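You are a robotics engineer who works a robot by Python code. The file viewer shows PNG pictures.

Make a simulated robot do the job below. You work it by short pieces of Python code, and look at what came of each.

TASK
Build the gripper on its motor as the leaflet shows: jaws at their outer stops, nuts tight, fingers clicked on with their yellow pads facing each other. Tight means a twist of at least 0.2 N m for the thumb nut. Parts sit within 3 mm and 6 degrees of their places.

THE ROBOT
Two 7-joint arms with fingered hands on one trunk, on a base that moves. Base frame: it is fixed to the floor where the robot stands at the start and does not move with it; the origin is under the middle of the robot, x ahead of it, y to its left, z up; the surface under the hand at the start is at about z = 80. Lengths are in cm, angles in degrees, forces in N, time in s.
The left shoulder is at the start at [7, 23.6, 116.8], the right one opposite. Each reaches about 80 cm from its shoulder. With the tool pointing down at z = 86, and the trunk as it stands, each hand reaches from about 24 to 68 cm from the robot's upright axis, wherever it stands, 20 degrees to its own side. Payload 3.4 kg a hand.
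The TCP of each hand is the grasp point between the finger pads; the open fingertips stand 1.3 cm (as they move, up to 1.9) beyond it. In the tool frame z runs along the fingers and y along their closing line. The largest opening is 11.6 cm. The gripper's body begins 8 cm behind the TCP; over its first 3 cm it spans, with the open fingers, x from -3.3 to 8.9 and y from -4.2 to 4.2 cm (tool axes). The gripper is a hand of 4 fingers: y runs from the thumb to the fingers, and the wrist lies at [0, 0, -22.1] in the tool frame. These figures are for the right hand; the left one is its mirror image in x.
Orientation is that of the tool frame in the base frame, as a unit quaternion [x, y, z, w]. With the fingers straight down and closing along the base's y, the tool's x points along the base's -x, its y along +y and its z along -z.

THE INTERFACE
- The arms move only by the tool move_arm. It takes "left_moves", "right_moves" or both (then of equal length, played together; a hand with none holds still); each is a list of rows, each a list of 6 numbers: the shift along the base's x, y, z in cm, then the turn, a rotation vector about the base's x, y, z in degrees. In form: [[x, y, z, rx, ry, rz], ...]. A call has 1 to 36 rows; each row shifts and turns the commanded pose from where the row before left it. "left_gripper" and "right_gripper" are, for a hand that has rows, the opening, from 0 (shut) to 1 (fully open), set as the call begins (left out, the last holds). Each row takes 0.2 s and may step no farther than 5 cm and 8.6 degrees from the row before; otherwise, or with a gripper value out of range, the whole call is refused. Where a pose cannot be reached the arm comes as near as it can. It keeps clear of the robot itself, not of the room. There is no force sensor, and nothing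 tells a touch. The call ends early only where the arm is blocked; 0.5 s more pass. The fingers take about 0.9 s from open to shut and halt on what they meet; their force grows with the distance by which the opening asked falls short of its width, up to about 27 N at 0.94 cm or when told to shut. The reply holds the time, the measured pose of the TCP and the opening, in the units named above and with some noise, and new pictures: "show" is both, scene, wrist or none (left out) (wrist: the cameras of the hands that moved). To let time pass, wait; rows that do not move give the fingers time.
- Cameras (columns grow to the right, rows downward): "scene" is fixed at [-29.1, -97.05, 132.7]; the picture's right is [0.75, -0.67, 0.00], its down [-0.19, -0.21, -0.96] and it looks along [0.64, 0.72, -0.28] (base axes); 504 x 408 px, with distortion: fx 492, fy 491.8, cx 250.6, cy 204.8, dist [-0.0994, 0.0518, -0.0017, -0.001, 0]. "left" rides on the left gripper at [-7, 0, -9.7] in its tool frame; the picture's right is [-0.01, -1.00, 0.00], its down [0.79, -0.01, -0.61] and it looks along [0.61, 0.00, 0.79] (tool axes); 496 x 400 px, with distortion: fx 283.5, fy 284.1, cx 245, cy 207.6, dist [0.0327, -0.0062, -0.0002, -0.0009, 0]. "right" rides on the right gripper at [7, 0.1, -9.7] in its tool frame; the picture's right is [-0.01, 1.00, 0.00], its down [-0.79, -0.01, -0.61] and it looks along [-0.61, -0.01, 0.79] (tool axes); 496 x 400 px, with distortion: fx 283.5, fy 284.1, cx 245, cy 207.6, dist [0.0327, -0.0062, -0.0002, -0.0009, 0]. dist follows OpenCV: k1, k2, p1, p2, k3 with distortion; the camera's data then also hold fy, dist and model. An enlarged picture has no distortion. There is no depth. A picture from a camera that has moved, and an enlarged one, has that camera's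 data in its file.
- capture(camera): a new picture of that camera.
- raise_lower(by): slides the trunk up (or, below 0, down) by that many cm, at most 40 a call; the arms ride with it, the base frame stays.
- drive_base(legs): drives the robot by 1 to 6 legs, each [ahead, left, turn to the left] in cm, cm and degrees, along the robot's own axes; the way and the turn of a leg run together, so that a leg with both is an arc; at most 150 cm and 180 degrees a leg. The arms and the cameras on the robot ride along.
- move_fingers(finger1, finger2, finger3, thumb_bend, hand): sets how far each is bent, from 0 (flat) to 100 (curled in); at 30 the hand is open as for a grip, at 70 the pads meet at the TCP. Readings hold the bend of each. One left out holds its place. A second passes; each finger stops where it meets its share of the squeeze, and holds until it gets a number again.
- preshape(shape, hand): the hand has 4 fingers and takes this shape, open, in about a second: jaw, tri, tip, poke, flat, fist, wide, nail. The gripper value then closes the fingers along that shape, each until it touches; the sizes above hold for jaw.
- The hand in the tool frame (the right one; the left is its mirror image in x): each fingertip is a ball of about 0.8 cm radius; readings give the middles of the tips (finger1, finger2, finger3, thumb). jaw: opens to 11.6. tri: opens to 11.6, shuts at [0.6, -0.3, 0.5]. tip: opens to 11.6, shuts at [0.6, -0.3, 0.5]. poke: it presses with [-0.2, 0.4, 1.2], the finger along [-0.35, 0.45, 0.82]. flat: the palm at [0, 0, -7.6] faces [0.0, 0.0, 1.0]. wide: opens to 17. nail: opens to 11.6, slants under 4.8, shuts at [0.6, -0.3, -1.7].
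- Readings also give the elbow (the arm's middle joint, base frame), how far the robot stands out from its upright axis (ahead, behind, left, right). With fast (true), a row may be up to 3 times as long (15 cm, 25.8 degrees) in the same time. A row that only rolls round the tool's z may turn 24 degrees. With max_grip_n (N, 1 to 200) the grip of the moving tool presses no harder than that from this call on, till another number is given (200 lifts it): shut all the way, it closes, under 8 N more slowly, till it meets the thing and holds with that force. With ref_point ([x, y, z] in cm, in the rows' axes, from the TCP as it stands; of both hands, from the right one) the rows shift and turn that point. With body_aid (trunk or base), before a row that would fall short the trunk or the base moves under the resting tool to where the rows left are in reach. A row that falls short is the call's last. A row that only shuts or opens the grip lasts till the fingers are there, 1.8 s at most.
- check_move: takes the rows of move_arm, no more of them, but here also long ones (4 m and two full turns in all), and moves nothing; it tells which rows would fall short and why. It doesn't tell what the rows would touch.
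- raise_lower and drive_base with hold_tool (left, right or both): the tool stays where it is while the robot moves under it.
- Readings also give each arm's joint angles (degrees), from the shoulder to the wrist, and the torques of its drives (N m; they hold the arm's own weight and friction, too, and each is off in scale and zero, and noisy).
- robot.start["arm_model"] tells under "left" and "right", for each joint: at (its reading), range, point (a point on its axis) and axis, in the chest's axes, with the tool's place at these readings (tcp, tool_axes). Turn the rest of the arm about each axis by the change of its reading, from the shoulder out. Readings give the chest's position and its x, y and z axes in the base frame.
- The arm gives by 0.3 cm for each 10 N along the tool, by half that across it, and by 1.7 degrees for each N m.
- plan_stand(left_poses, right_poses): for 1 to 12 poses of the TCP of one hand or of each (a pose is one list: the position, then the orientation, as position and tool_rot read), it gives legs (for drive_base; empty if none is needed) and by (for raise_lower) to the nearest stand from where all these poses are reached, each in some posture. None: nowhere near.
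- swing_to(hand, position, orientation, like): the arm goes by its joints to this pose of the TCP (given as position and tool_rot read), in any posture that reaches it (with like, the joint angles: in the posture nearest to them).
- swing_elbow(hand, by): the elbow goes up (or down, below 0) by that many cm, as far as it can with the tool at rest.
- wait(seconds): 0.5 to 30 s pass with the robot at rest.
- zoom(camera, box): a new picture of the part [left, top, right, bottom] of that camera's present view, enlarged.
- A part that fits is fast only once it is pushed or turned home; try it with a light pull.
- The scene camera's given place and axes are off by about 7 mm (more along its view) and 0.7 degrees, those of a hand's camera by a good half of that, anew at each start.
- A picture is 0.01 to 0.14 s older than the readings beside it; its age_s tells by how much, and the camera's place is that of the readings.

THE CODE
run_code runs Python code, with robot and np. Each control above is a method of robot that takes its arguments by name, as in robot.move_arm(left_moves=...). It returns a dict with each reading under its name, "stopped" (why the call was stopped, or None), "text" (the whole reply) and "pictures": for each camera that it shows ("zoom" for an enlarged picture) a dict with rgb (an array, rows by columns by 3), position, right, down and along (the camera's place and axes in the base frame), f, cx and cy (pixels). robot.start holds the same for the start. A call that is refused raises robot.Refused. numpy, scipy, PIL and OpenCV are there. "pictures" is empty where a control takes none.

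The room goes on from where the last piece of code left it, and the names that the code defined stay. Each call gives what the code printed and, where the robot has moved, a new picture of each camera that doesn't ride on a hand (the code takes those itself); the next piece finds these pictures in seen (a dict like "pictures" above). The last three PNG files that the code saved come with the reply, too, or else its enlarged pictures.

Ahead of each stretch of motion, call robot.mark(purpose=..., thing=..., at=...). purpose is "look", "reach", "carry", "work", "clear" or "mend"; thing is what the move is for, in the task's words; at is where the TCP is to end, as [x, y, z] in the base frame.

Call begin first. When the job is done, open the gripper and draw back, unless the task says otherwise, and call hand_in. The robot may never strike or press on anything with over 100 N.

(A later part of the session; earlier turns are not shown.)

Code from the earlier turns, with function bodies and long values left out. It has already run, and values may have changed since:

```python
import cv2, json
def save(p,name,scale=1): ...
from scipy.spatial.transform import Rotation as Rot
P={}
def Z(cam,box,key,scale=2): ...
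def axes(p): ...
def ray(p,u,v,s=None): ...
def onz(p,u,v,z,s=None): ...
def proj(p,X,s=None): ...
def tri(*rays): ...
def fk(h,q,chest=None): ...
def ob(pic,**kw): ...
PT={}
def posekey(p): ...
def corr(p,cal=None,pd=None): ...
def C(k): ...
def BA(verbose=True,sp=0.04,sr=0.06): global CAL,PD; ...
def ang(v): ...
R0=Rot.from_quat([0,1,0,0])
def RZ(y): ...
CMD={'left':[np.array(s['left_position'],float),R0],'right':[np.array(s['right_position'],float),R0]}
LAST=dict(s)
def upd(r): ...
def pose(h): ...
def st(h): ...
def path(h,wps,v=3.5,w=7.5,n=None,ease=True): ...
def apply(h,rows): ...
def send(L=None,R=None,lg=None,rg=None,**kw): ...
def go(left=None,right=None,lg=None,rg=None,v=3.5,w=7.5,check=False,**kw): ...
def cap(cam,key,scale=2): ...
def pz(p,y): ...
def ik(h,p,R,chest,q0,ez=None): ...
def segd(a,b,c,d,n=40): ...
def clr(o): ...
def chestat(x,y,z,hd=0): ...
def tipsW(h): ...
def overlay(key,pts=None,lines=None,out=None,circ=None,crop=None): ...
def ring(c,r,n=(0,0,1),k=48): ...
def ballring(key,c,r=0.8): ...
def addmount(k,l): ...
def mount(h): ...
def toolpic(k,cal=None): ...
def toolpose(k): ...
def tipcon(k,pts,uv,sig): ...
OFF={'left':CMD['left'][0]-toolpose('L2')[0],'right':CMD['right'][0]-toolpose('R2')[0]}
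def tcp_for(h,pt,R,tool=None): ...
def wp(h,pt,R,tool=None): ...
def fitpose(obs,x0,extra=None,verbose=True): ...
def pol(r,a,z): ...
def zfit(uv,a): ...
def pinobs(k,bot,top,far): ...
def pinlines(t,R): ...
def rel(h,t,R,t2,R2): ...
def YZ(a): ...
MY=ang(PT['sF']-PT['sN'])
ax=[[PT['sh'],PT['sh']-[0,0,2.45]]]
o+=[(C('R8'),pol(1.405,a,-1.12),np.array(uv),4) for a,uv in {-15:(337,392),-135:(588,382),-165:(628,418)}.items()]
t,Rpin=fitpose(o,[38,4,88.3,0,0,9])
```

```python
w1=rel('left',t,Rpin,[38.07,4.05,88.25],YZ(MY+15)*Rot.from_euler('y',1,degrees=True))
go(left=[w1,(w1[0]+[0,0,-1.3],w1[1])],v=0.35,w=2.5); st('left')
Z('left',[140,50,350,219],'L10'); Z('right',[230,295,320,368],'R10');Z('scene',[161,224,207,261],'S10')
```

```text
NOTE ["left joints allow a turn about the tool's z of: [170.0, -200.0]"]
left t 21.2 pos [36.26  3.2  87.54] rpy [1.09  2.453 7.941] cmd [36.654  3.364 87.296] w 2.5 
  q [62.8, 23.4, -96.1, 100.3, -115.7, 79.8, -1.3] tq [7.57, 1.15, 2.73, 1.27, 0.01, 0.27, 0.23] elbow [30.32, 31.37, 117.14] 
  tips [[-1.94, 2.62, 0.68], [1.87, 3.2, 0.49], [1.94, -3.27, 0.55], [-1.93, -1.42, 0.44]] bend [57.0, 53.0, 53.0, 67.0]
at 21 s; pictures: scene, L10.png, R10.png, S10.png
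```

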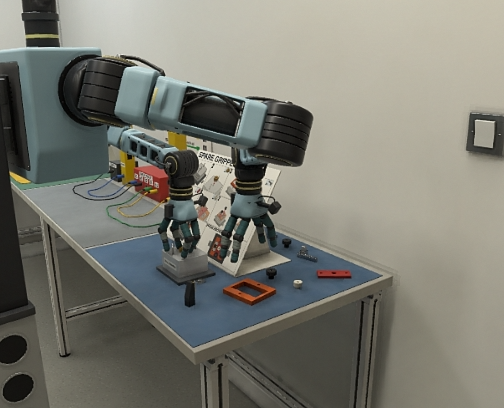

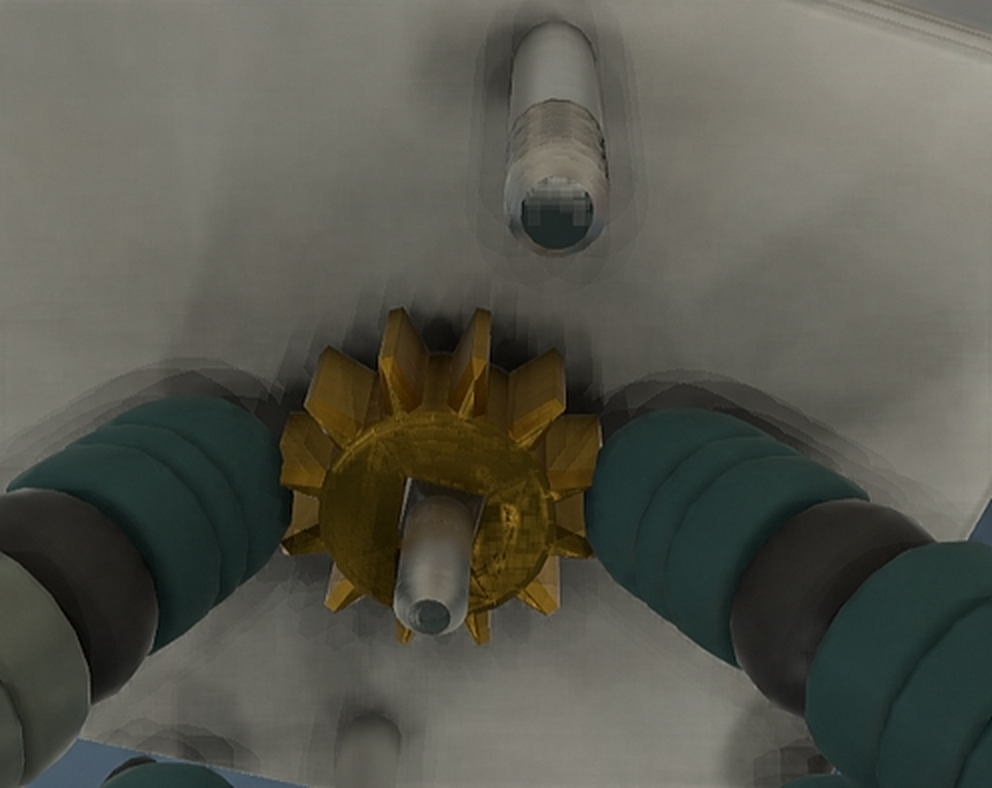

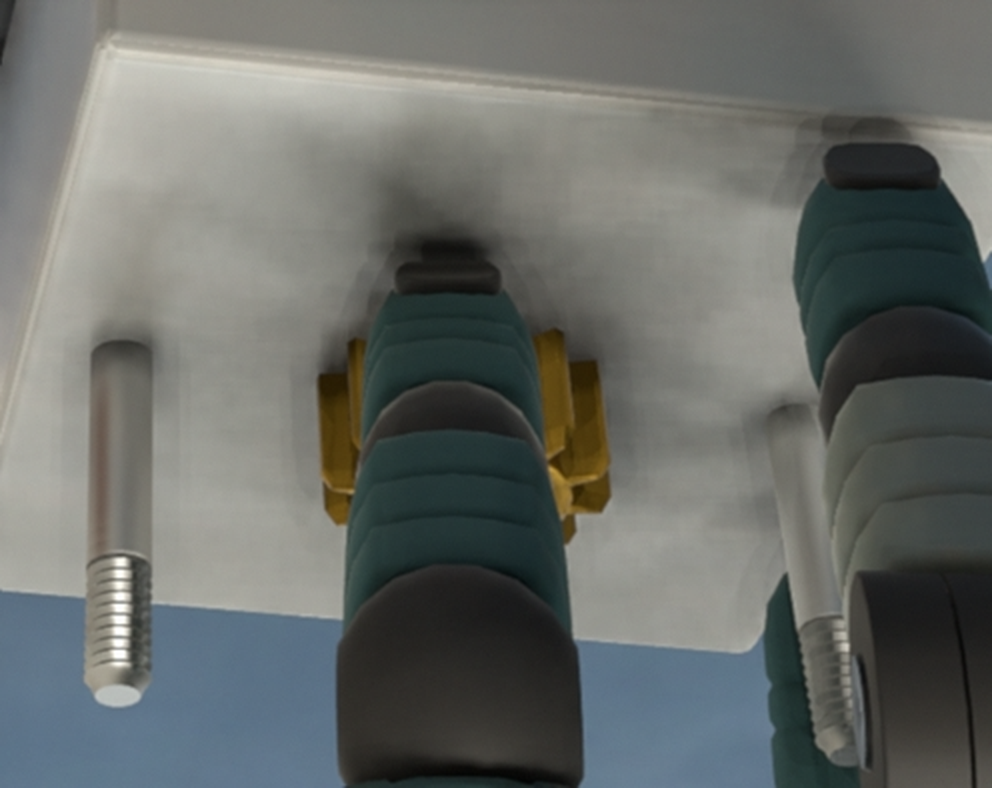

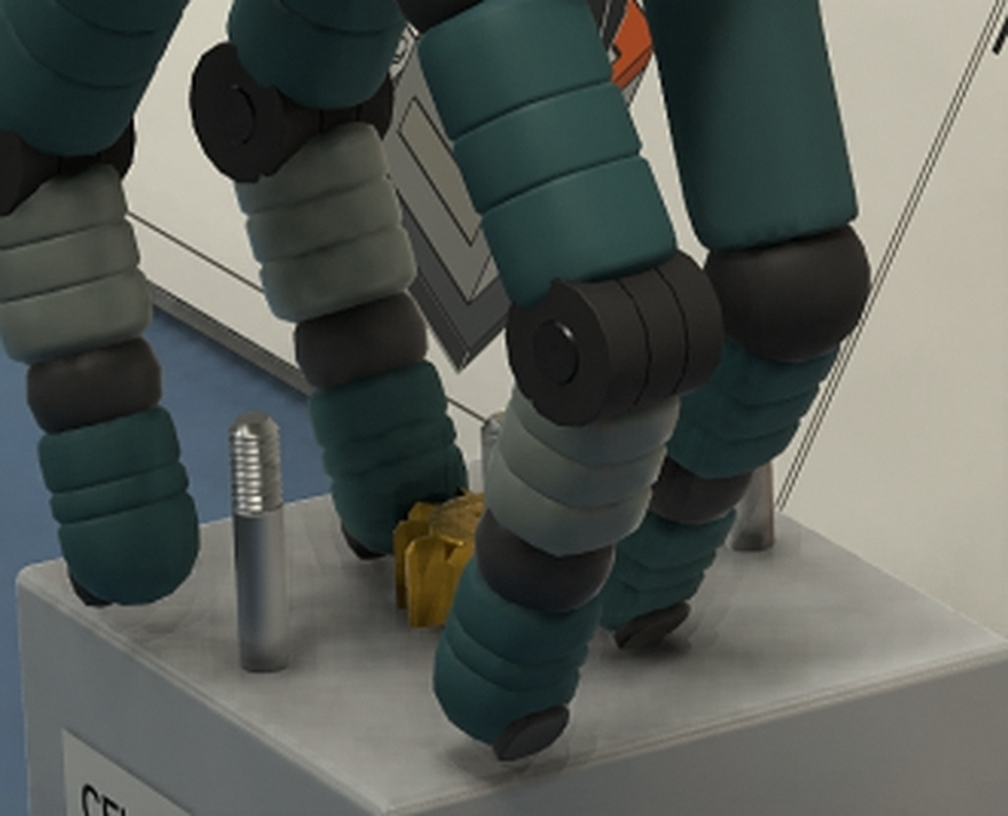

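```python
robot.mark(purpose='clear',thing='pinion',at=[37,19,93])
c0,Rc=CMD['left']
send(L=[[0,0,0,0,0,0],[0,0,0.1,0,0,0]],lg=0.42)
fc=(PT['hN']+PT['hF'])/2; FY=ang(PT['hF']-PT['hN'])
robot.mark(purpose='reach',thing='frame',at=[fc[0],fc[1],81.45])
TC=np.zeros(3)
go(left=[(c0+[0,0,4.2],Rc),(c0+[0,5,6.5],RZ(30)),wp('left',[37,19,93],RZ(84),TC)],right=[wp('right',[fc[0],fc[1],83.6],RZ(FY+90),TC)],rg=0.9,v=3); st('left'); st('right')
Z('right',[110,50,380,268],'R11'); addmount('R11',LAST); Z('left',[180,260,320,373],'L11'); addmount('L11',LAST);Z('scene',[161,224,207,261],'S11')
```

```text
NOTE ["left joints allow a turn about the tool's z of: [170.0, -200.0]"]
NOTE ["left joints allow a turn about the tool's z of: [230.0, -140.0]", "right joints allow a turn about the tool's z of: [350.0, -50.0]"]
left t 26.3 pos [37.15 18.85 92.82] rpy [ 0.153  0.171 83.838] cmd [37.37  18.918 92.877] w 4.88 
  q [58.3, 56.9, -83.2, 121.3, -115.0, 81.9, 59.0] tq [7.32, 2.42, 4.94, 2.04, -0.19, 0.12, 0.25] elbow [21.77, 45.03, 120.62] 
  tips [[-1.93, 3.34, 0.51], [1.86, 3.25, 0.46], [1.95, -3.38, 0.6], [-1.91, -3.23, 0.46]] bend [53.0, 53.0, 53.0, 53.0]
right t 26.3 pos [ 42.18 -16.94  83.66] rpy [ 0.072 -0.246 94.134] cmd [ 42.427 -16.68   83.653] w 10.56 
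  q [63.1, 42.2, -98.7, 97.0, 65.3, -66.7, -122.7] tq [11.54, 1.75, 4.55, 2.31, -0.02, -0.02, -0.13] elbow [26.4, -39.96, 118.91] 
  tips [[1.92, 5.97, 0.41], [-1.9, 5.91, 0.52], [-1.93, -6.02, 0.45], [1.88, -6.04, 0.57]] bend [34.0, 34.0, 34.0, 34.0]
at 26 s; pictures: scene, R11.png, L11.png, S11.png
```

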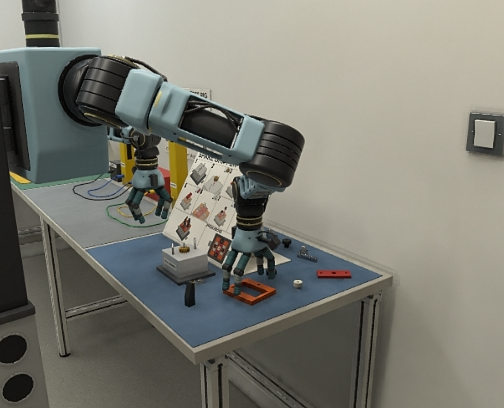

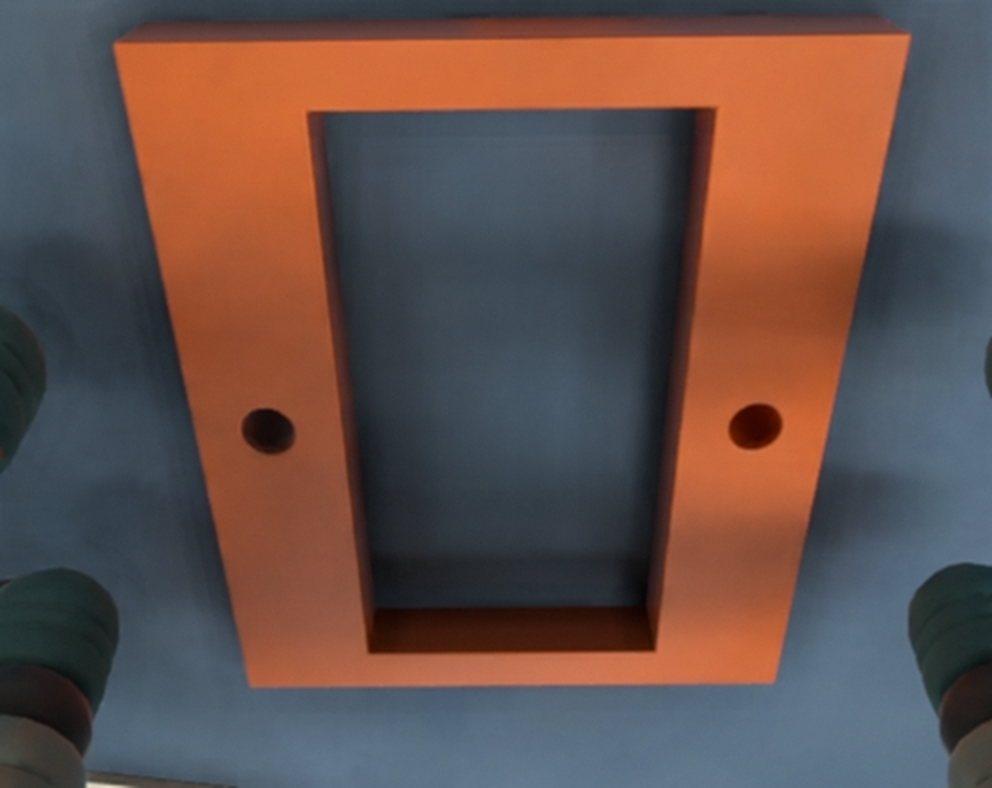

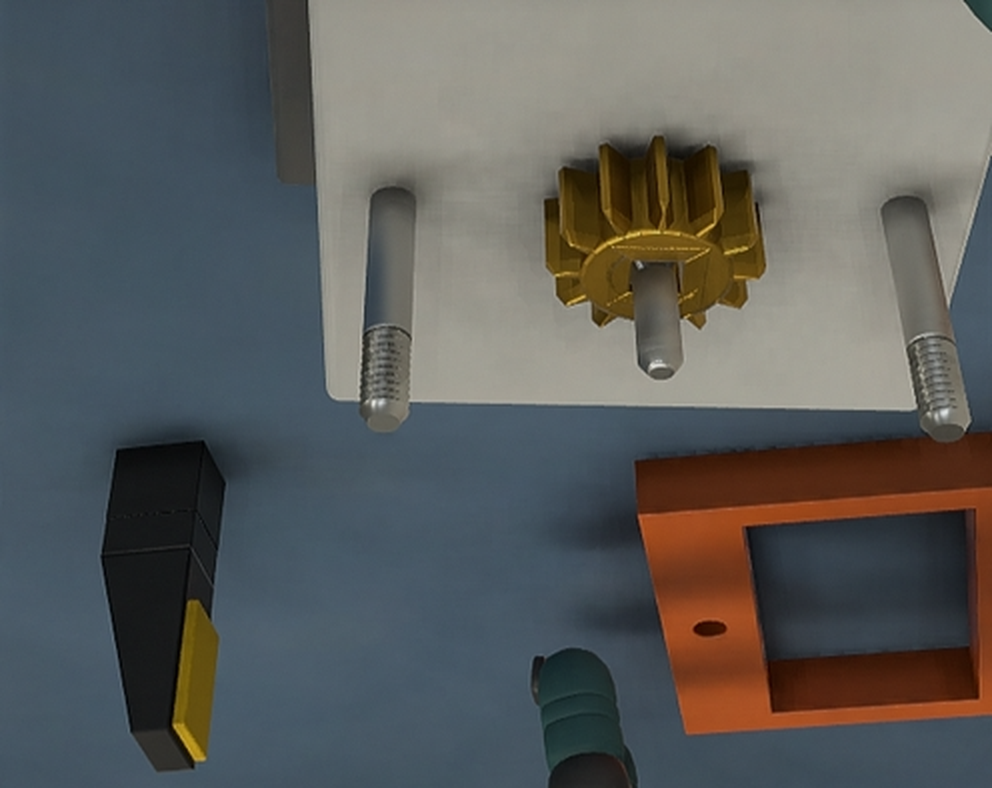

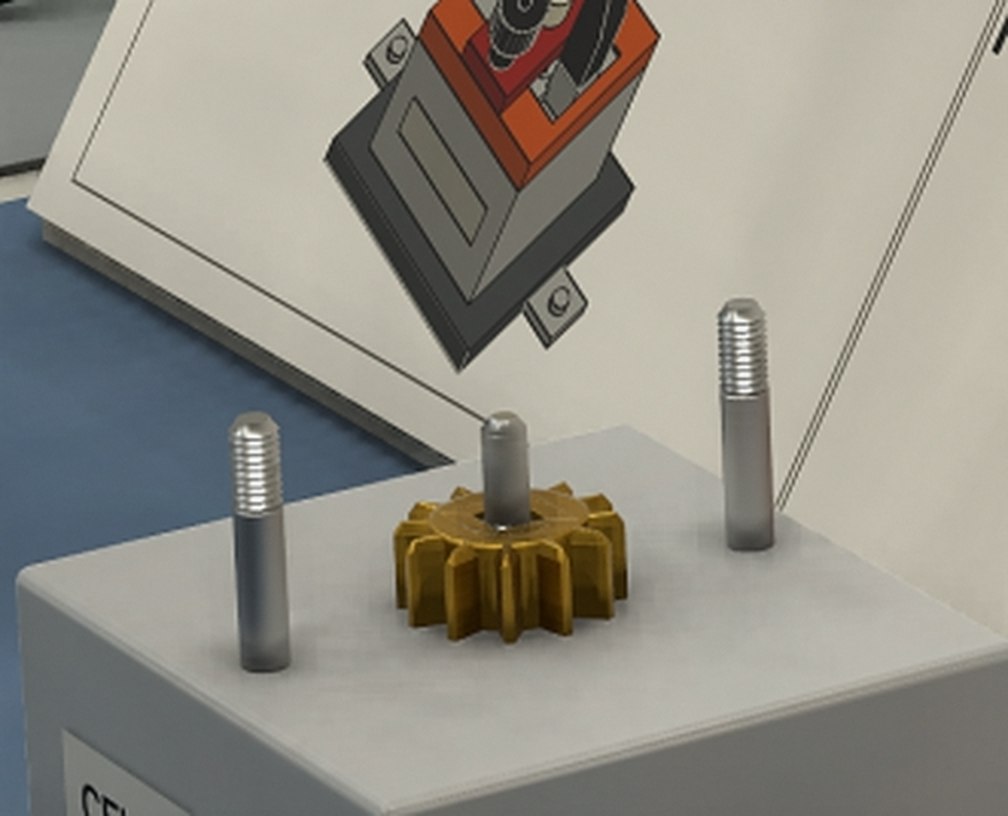

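```python
ob('R11',hF=(268,431),hN=(755,426),fFR=(114,43),fNR=(910,34),fNL=(775,682),fFL=(250,687),wFR=(306,111),wNR=(718,107),wNL=(656,650),wFL=(368,653))
ob('L11',sN=(383,423,2),sF=(947,433,2),sh=(660,371,2),hN=(709,628),fNL=(639,516),fNR=(686,735),wNL=(746,526),wFL=(975,509),wNR=(772,712),wFR=(979,698),mNR=(328,396,4))
ob('S11',sh=(504,416,3))
BA(True,sp=.07,sr=.08)
for n in ['sF','sN','sh','mNR','pin','hN','hF']: print(n,PT[n])
fc=(PT['hN']+PT['hF'])/2; FY=ang(PT['hF']-PT['hN']); tp,tR=toolpose('R11'); print(tp,(tR*R0.inv()).as_euler('xyz',degrees=True),fc,FY)
OFF['right']=CMD['right'][0]-tp
robot.mark(purpose='reach',thing='frame',at=[fc[0],fc[1],81.45])
go(right=[wp('right',[fc[0],fc[1],81.45],RZ(FY+90.2),TC)],v=1.0); st('right')
send(R=[[0]*6],rg=0.0,max_grip_n=20); st('right')
Z('right',[95,70,395,312],'R12');addmount('R12',LAST); Z('scene',[205,250,295,323],'S12')
```

```text
cost 28.65468188521287 n 382
scene [ 0.125 -0.409 -0.955  0.384  0.114  0.342] +- [0.231 0.225 0.252 0.098 0.108 0.074]
left [-0.019 -0.243  0.325 -0.027  0.019 -0.539] +- [0.037 0.056 0.091 0.085 0.102 0.109]
right [-0.188  0.194 -0.127  0.151  0.134 -0.212] +- [0.056 0.057 0.096 0.091 0.124 0.096]
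sF [41.343  3.703 89.045]
sN [34.776  4.388 89.036]
sh [38.057  4.056 88.307]
mNR [33.378 -0.241 85.838]
pin [36.038 18.152 80.992]
hN [ 39.001 -17.155  81.126]
hF [ 45.587 -16.639  81.134]
[ 42.27  -16.929  83.658] [ 0.054 -0.221 94.117] [ 42.294 -16.897  81.13 ] 4.475493164532305
NOTE ["right joints allow a turn about the tool's z of: [350.0, -50.0]"]
right t 27.5 pos [ 42.27 -17.01  81.49] rpy [ 0.155 -0.169 94.782] cmd [ 42.451 -16.648  81.445] w 10.56 
  q [61.0, 40.2, -99.4, 93.0, 64.3, -64.3, -124.1] tq [11.06, 1.95, 4.1, 2.03, -0.02, 0.07, -0.15] elbow [26.39, -39.24, 117.84] 
  tips [[1.92, 5.97, 0.41], [-1.9, 5.91, 0.52], [-1.93, -6.02, 0.45], [1.88, -6.04, 0.57]] bend [34.0, 34.0, 34.0, 34.0]
NOTE ["right joints allow a turn about the tool's z of: [350.0, -50.0]"]
right t 29.3 pos [ 42.31 -17.05  81.46] rpy [ 0.155 -0.169 94.782] cmd [ 42.451 -16.648  81.445] w 8.01 
  q [61.0, 40.2, -99.4, 93.0, 64.3, -64.2, -124.2] tq [11.31, 1.55, 4.53, 1.99, 0.04, -0.01, -0.13] elbow [26.39, -39.24, 117.84] 
  tips [[1.93, 4.91, 0.52], [-1.91, 4.89, 0.52], [-1.82, -4.7, 0.52], [1.93, -4.66, 0.53]] bend [42.0, 42.0, 43.0, 43.0]
at 29 s; pictures: scene, R12.png, S12.png
```

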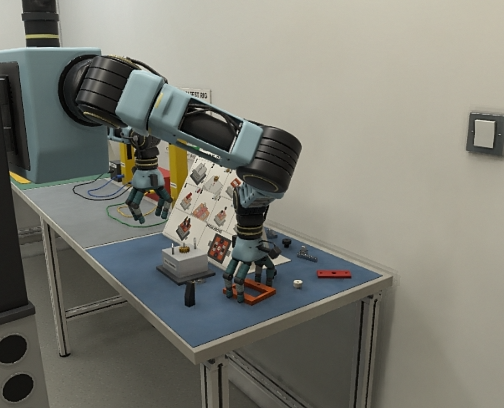

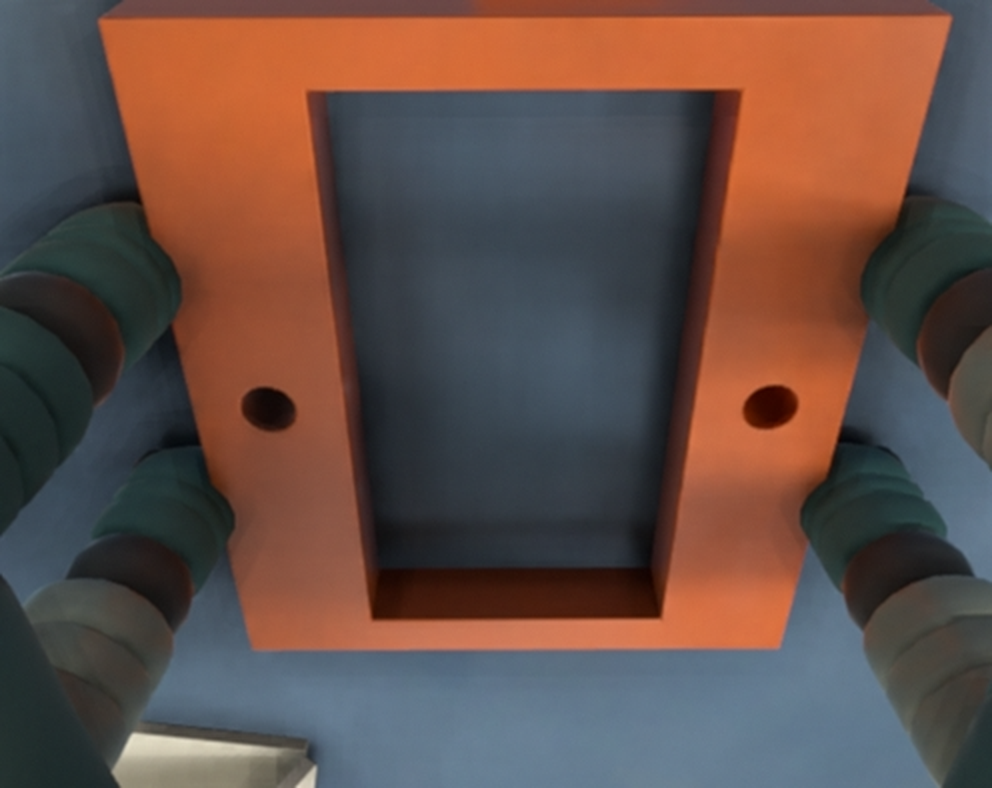

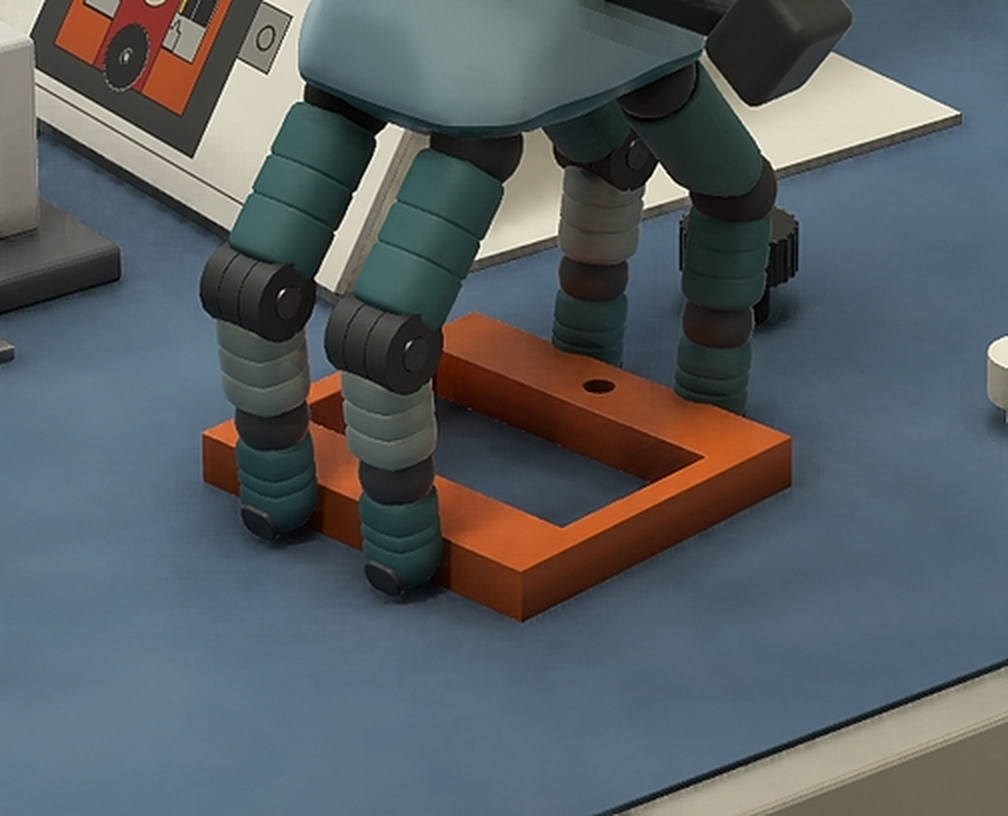

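```python
MC=(PT['sF']+PT['sN'])/2; MY=ang(PT['sF']-PT['sN'])
robot.mark(purpose='carry',thing='frame',at=[MC[0],MC[1],87.4])
c0,Rc=CMD['right']
go(right=[(c0+[0,0,2.5],Rc)],v=1.0); print(LAST['right_gripper_width'])
if 7.7<LAST['right_gripper_width']<8.6:
    w2=rel('right',[fc[0],fc[1],81.13+2.5],YZ(FY),[MC[0],MC[1],90.85],YZ(MY))
    go(right=[(c0+[-2.5,2,9.0],RZ(FY+88)),(w2[0]+[0,-9,0.7],w2[1]),w2],v=2.5); st('right')
    Z('right',[95,70,395,312],'R13');addmount('R13',LAST); Z('left',[190,280,330,393],'L13');Z('scene',[150,212,222,270],'S13')
```

```text
NOTE ["right joints allow a turn about the tool's z of: [350.0, -50.0]"]
7.95
NOTE ["right joints allow a turn about the tool's z of: [290.0, -80.0]"]
right t 34.4 pos [38.1   4.1  91.33] rpy [-0.069 -0.247 84.324] cmd [38.224  4.265 91.165] w 7.95 
  q [66.9, 10.1, -94.4, 92.1, 66.7, -82.7, -89.9] tq [12.9, -0.94, 5.45, 2.6, -0.03, 0.04, -0.14] elbow [31.97, -25.57, 118.49] 
  tips [[1.93, 4.91, 0.52], [-1.91, 4.89, 0.52], [-1.82, -4.7, 0.52], [1.94, -4.59, 0.44]] bend [42.0, 42.0, 43.0, 44.0]
at 34 s; pictures: scene, R13.png, L13.png, S13.png
```

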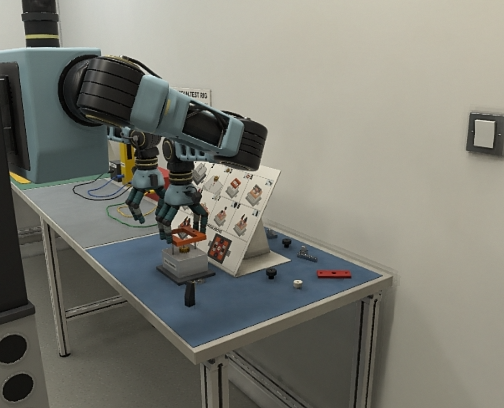

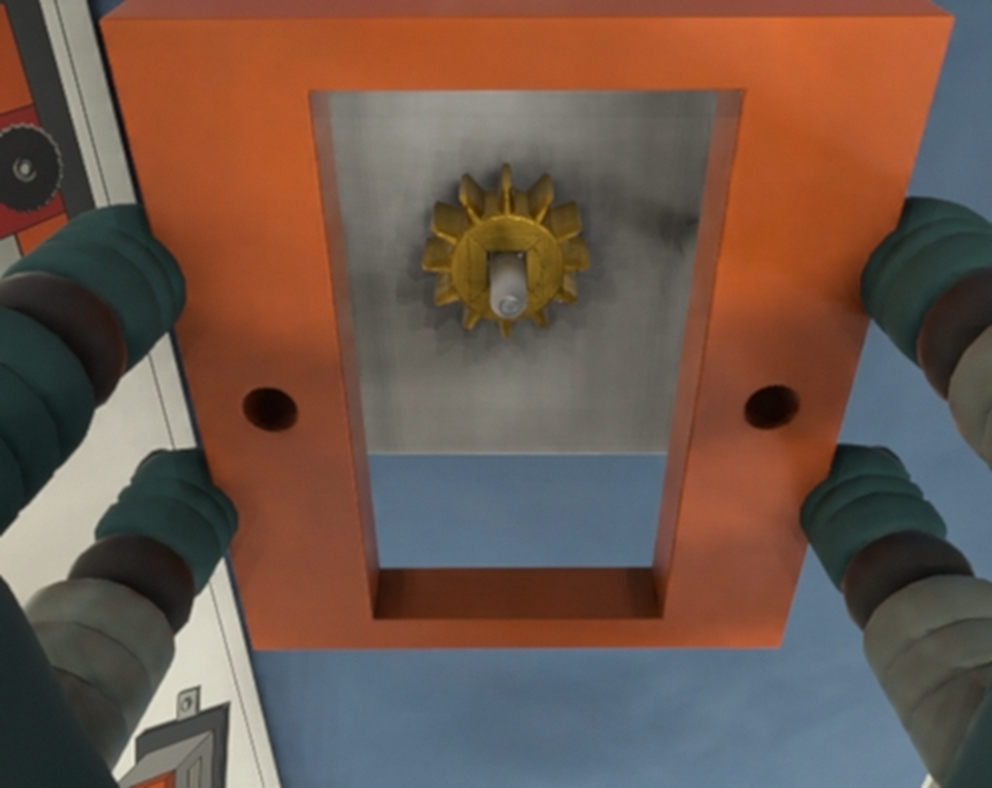

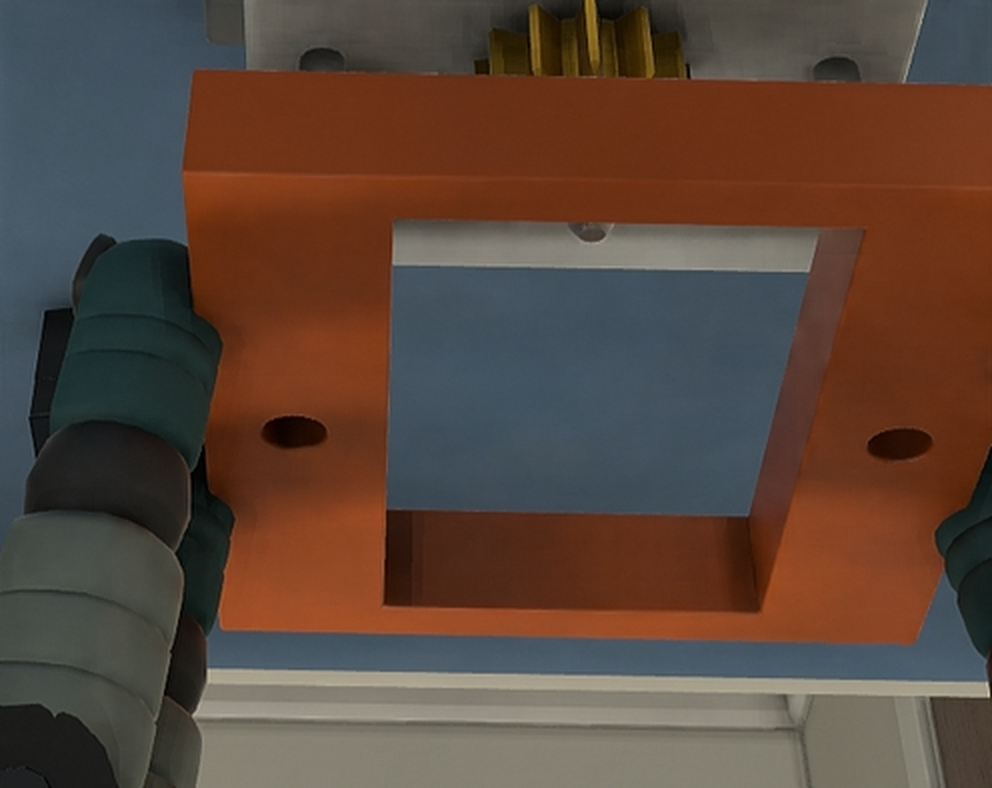

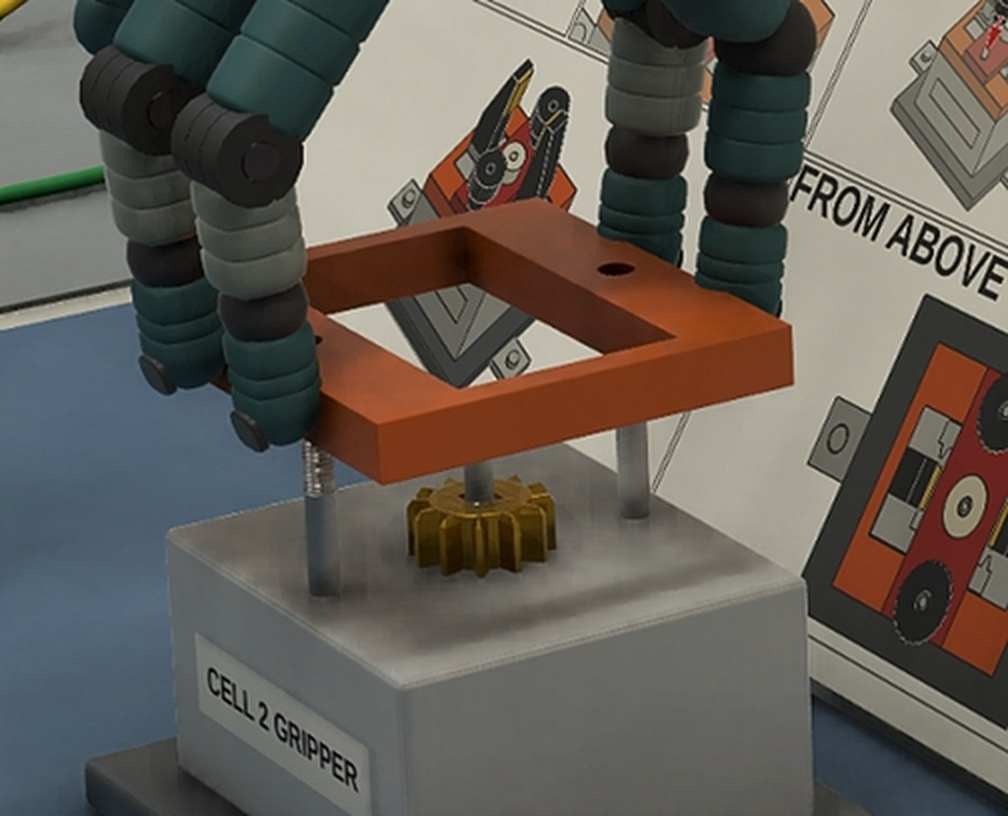

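```python
def same(k,kref):
    for a in ('position','right','down','along'): P[k][a]=P[kref][a]
same('L13','L11')
FM={n:YZ(FY).inv().apply(PT[n]-fc) for n in ['hN','hF','fNR','fNL','fFL','fFR','wNR','wNL','wFL','wFR']}
for n in FM: print(n,FM[n])
def mobs(k,M,sg=1.5,**kw): return [(C(k),M[n],np.array(uv,float),sg) for n,uv in kw.items()]
o=mobs('L13',FM,hN=(294,431),hF=(899,444),fNL=(184,172),fNR=(221,630),fFR=(916,643),wNL=(393,219),wFL=(866,229),wNR=(383,606),wFR=(760,611))
o+=mobs('S13',FM,hF=(616,269),fNR=(380,424),fFR=(792,324),fFL=(538,198),wNR=(457,388),wFR=(675,337),wFL=(466,226))
t,Rf=fitpose(o,[38,4,91,0,0,-6]); print(t,Rf.as_euler('zyx',degrees=True),MC,MY)
o2=mobs('R13',FM,hF=(270,409),hN=(772,407),fFR=(102,20),fNR=(954,16),fNL=(781,647),fFL=(254,650),wFR=(309,90),wNR=(746,88),wNL=(664,617),wFL=(373,618))
t2,Rf2=fitpose(o2,[38,4,91,0,0,-6]); print(t2,Rf2.as_euler('zyx',degrees=True), 'shaft seen',onz(C('R13'),510,305,PT['sh'][2]),PT['sh'])
print('holes',t+Rf.apply(FM['hN']+[0,0,-1.25]),t+Rf.apply(FM['hF']+[0,0,-1.25]),PT['sN'],PT['sF'])
```

```text
hN [-3.303  0.    -0.004]
hF [3.303 0.    0.004]
fNR [-4.277 -4.794  0.006]
fNL [-4.293  4.772  0.002]
fFL [4.293 4.796 0.001]
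fFR [ 4.283 -4.786  0.004]
wNR [-2.294 -4.071 -0.003]
wNL [-2.276  4.061 -0.001]
wFL [2.275 4.066 0.001]
wFR [ 2.287 -4.069 -0.005]
rms 0.72 sd [0.006 0.013 0.007 0.081 0.097 0.075]
[37.958  4.187 90.878] [-5.947 -0.202 -0.418] [38.06   4.045 89.04 ] -5.957608720080609
rms 0.58 sd [0.007 0.008 0.014 0.164 0.241 0.09 ]
[37.869  4.293 90.898] [-5.851 -0.203 -0.225] shaft seen [37.982  4.169 88.307] [38.057  4.056 88.307]
holes [34.677  4.52  89.61 ] [41.247  3.836 89.646] [34.776  4.388 89.036] [41.343  3.703 89.045]
at 34 s; pictures: none, as the robot has not moved
```

```python
go(right=[rel('right',t,Rf,[MC[0],MC[1],90.48],YZ(MY))],v=0.3); st('right')
Z('left',[190,280,330,393],'L14'); same('L14','L11'); Z('scene',[150,212,222,270],'S14')
def track(k0,k1,uv,half=14,search=120):
    """follow display-pixel points from picture k0 to k1 (same box)"""
    a=cv2.resize(P[k0]['rgb'],None,fx=2,fy=2,interpolation=cv2.INTER_CUBIC).astype(np.float32); b=cv2.resize(P[k1]['rgb'],None,fx=2,fy=2,interpolation=cv2.INTER_CUBIC).astype(np.float32)
    u,v=int(round(uv[0])),int(round(uv[1])); h=half*2
    x0,y0=max(u-h,0),max(v-h,0); T=a[y0:v+h+1,x0:u+h+1]
    X0,Y0=max(u-h-search,0),max(v-h-search,0); W=b[Y0:v+h+search,X0:u+h+search]
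    T=T-T.mean((0,1)); m=cv2.matchTemplate(W,T,cv2.TM_CCOEFF_NORMED); j,i=np.unravel_index(m.argmax(),m.shape)
    return np.array([uv[0]+X0+i-x0,uv[1]+Y0+j-y0],float),float(m.max())
A=dict(hN=(294,431),hF=(899,444),fNL=(184,172),wNR=(383,606),wFR=(760,611),wFL=(866,229)); B=dict(hF=(616,269),fNR=(380,424),fFR=(792,324),wFR=(675,337),wFL=(466,226))
A2={n:track('L13','L14',uv,search=50) for n,uv in A.items()}; B2={n:track('S13','S14',uv,search=40) for n,uv in B.items()}; print(A2,B2)
o=mobs('L14',FM,**{n:v[0] for n,v in A2.items() if v[1]>.85})+mobs('S14',FM,**{n:v[0] for n,v in B2.items() if v[1]>.85})
t,Rf=fitpose(o,[38,4,91,0,0,-6]); print(t,Rf.as_euler('zyx',degrees=True),MC,MY)
```

```text
NOTE ["right joints allow a turn about the tool's z of: [290.0, -80.0]"]
right t 35.1 pos [38.25  4.06 90.85] rpy [ 0.425 -0.385 84.322] cmd [38.328  4.12  90.766] w 7.95 
  q [66.5, 10.3, -94.4, 91.4, 66.8, -82.1, -90.8] tq [11.83, -0.95, 5.61, 2.7, 0.04, 0.04, -0.14] elbow [32.16, -25.74, 118.01] 
  tips [[1.93, 4.91, 0.52], [-1.91, 4.89, 0.52], [-1.82, -4.7, 0.52], [1.94, -4.59, 0.44]] bend [42.0, 42.0, 43.0, 44.0]
{'hN': (array([309., 408.]), 0.9887412190437317), 'hF': (array([904., 417.]), 0.9891414642333984), 'fNL': (array([202., 151.]), 0.997033953666687), 'wNR': (array([395., 581.]), 0.994147539138794), 'wFR': (array([767., 583.]), 0.9927358031272888), 'wFL': (array([871., 205.]), 0.9764092564582825)} {'hF': (array([627., 288.]), 0.9865803122520447), 'fNR': (array([393., 443.]), 0.9937227964401245), 'fFR': (array([803., 344.]), 0.9956079721450806), 'wFR': (array([687., 357.]), 0.9816706776618958), 'wFL': (array([478., 244.]), 0.8776071667671204)}
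rms 0.72 sd [0.007 0.016 0.009 0.115 0.129 0.098]
[38.091  4.028 90.517] [-5.926  0.016 -0.162] [38.06   4.045 89.04 ] -5.957608720080609
at 35 s; pictures: scene, L14.png, S14.png
```

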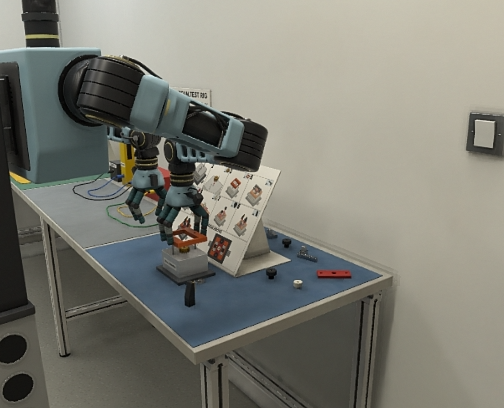

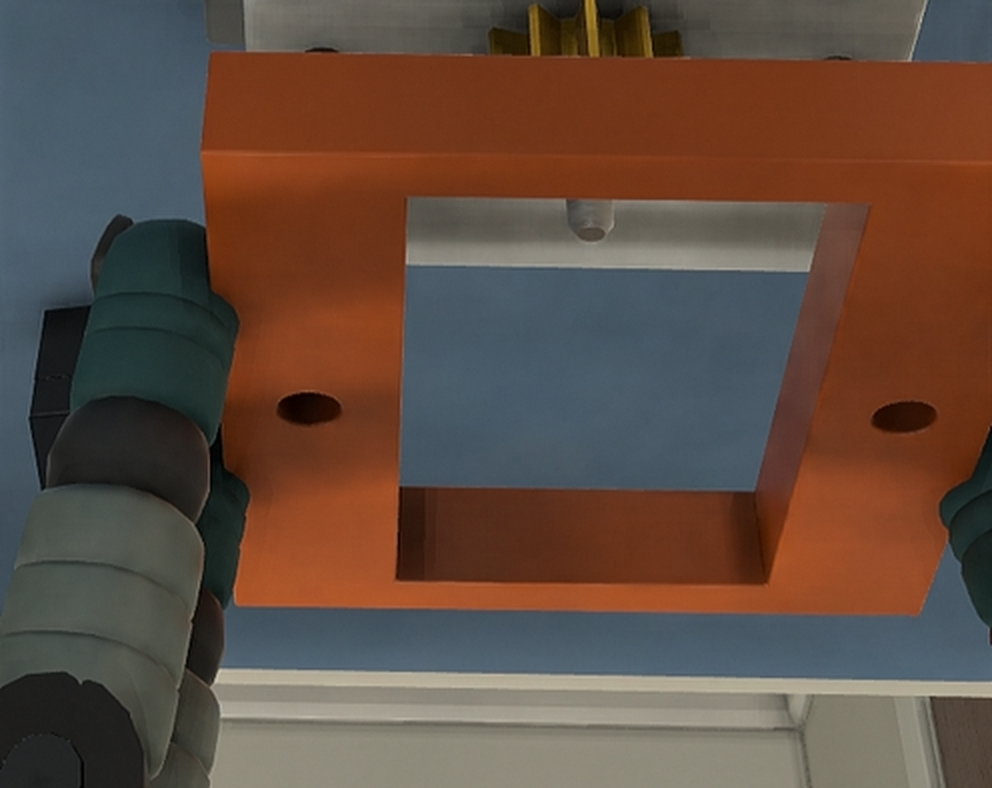

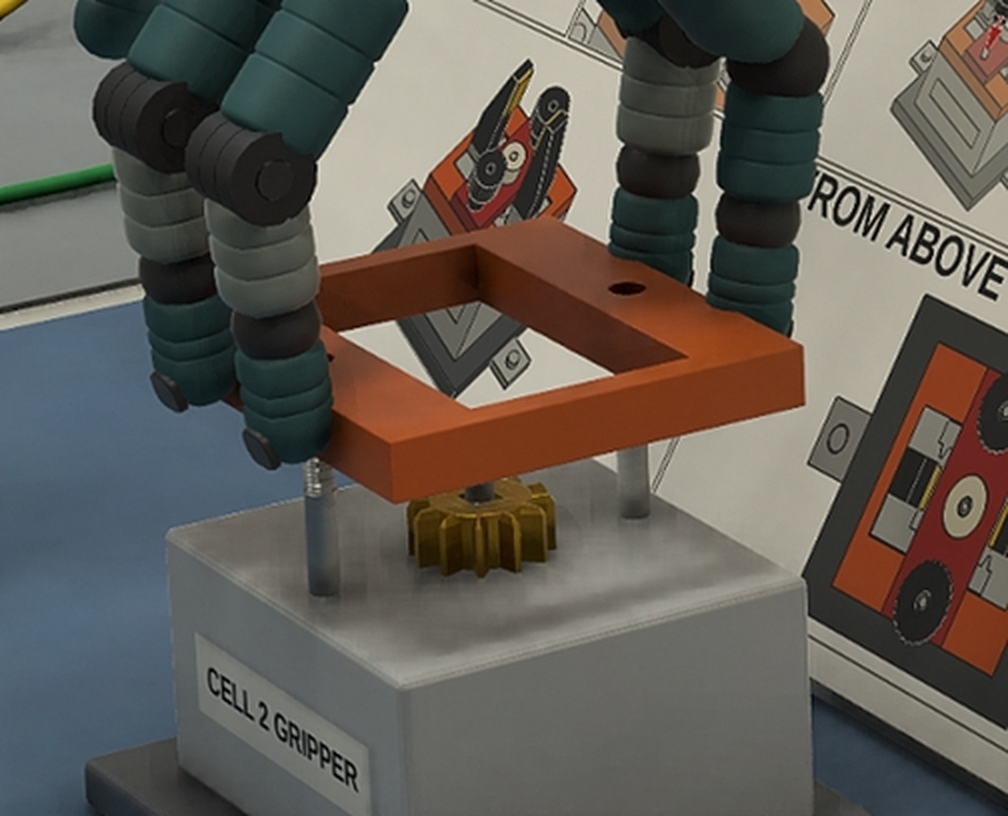

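```python
def jac(h):
    q=np.array(LAST[h+'_joint angles'],float); ch=(np.array(LAST['chest position']),LAST['chest axes'])
    _,t0,_=fk(h,q,ch); J=[]
    for i in range(7):
        d=q.copy(); d[i]+=0.01; J.append((fk(h,d,ch)[1]-t0)/np.radians(0.01)/100)
    return np.array(J).T
def force(h,tq0):
    """rough outside force on the tool from the change of drive torques"""
    return -np.linalg.lstsq(jac(h).T,np.array(LAST[h+'_joint torques'])-np.array(tq0),rcond=None)[0]
def down(h,d,v=0.4,xy=(0,0)):
    n=max(1,int(np.ceil(abs(d)/v))); rows=np.zeros((n,6)); rows[:,2]=-d/n; rows[0,:2]=xy
    return send(**{('L' if h=='left' else 'R'):rows})
robot.mark(purpose='work',thing='frame onto the studs',at=[38.1,4.05,87.4])
tq0=LAST['right_joint torques']; z0=pose('right')[0][2]
down('right',1.0,0.3,(-0.02,0.01)); F=force('right',tq0); print(F,pose('right')[0][2]-z0)
if F[2]<8:
    down('right',2.45,0.6); F=force('right',tq0); print(F,pose('right')[0][2]-z0)
st('right')
Z('right',[95,70,395,312],'R15'); Z('scene',[150,222,222,280],'S15')
```

```text
NOTE ["right joints allow a turn about the tool's z of: [290.0, -80.0]"]
[0.637 1.846 0.634] -1.1799999999999926
NOTE ["right joints allow a turn about the tool's z of: [290.0, -80.0]"]
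[0.538 0.491 5.294] -3.509999999999991
right t 37.7 pos [38.13  3.92 87.34] rpy [ 0.425 -0.384 84.16 ] cmd [38.308  4.13  87.316] w 7.88 
  q [63.5, 9.4, -96.5, 87.4, 64.1, -78.4, -92.1] tq [10.21, -0.58, 3.47, 2.01, -0.06, -0.37, -0.08] elbow [31.13, -25.4, 116.77] 
  tips [[1.93, 4.91, 0.52], [-1.91, 4.89, 0.52], [-1.82, -4.7, 0.52], [1.93, -4.65, 0.36]] bend [42.0, 42.0, 43.0, 44.0]
at 38 s; pictures: scene, R15.png, S15.png
```

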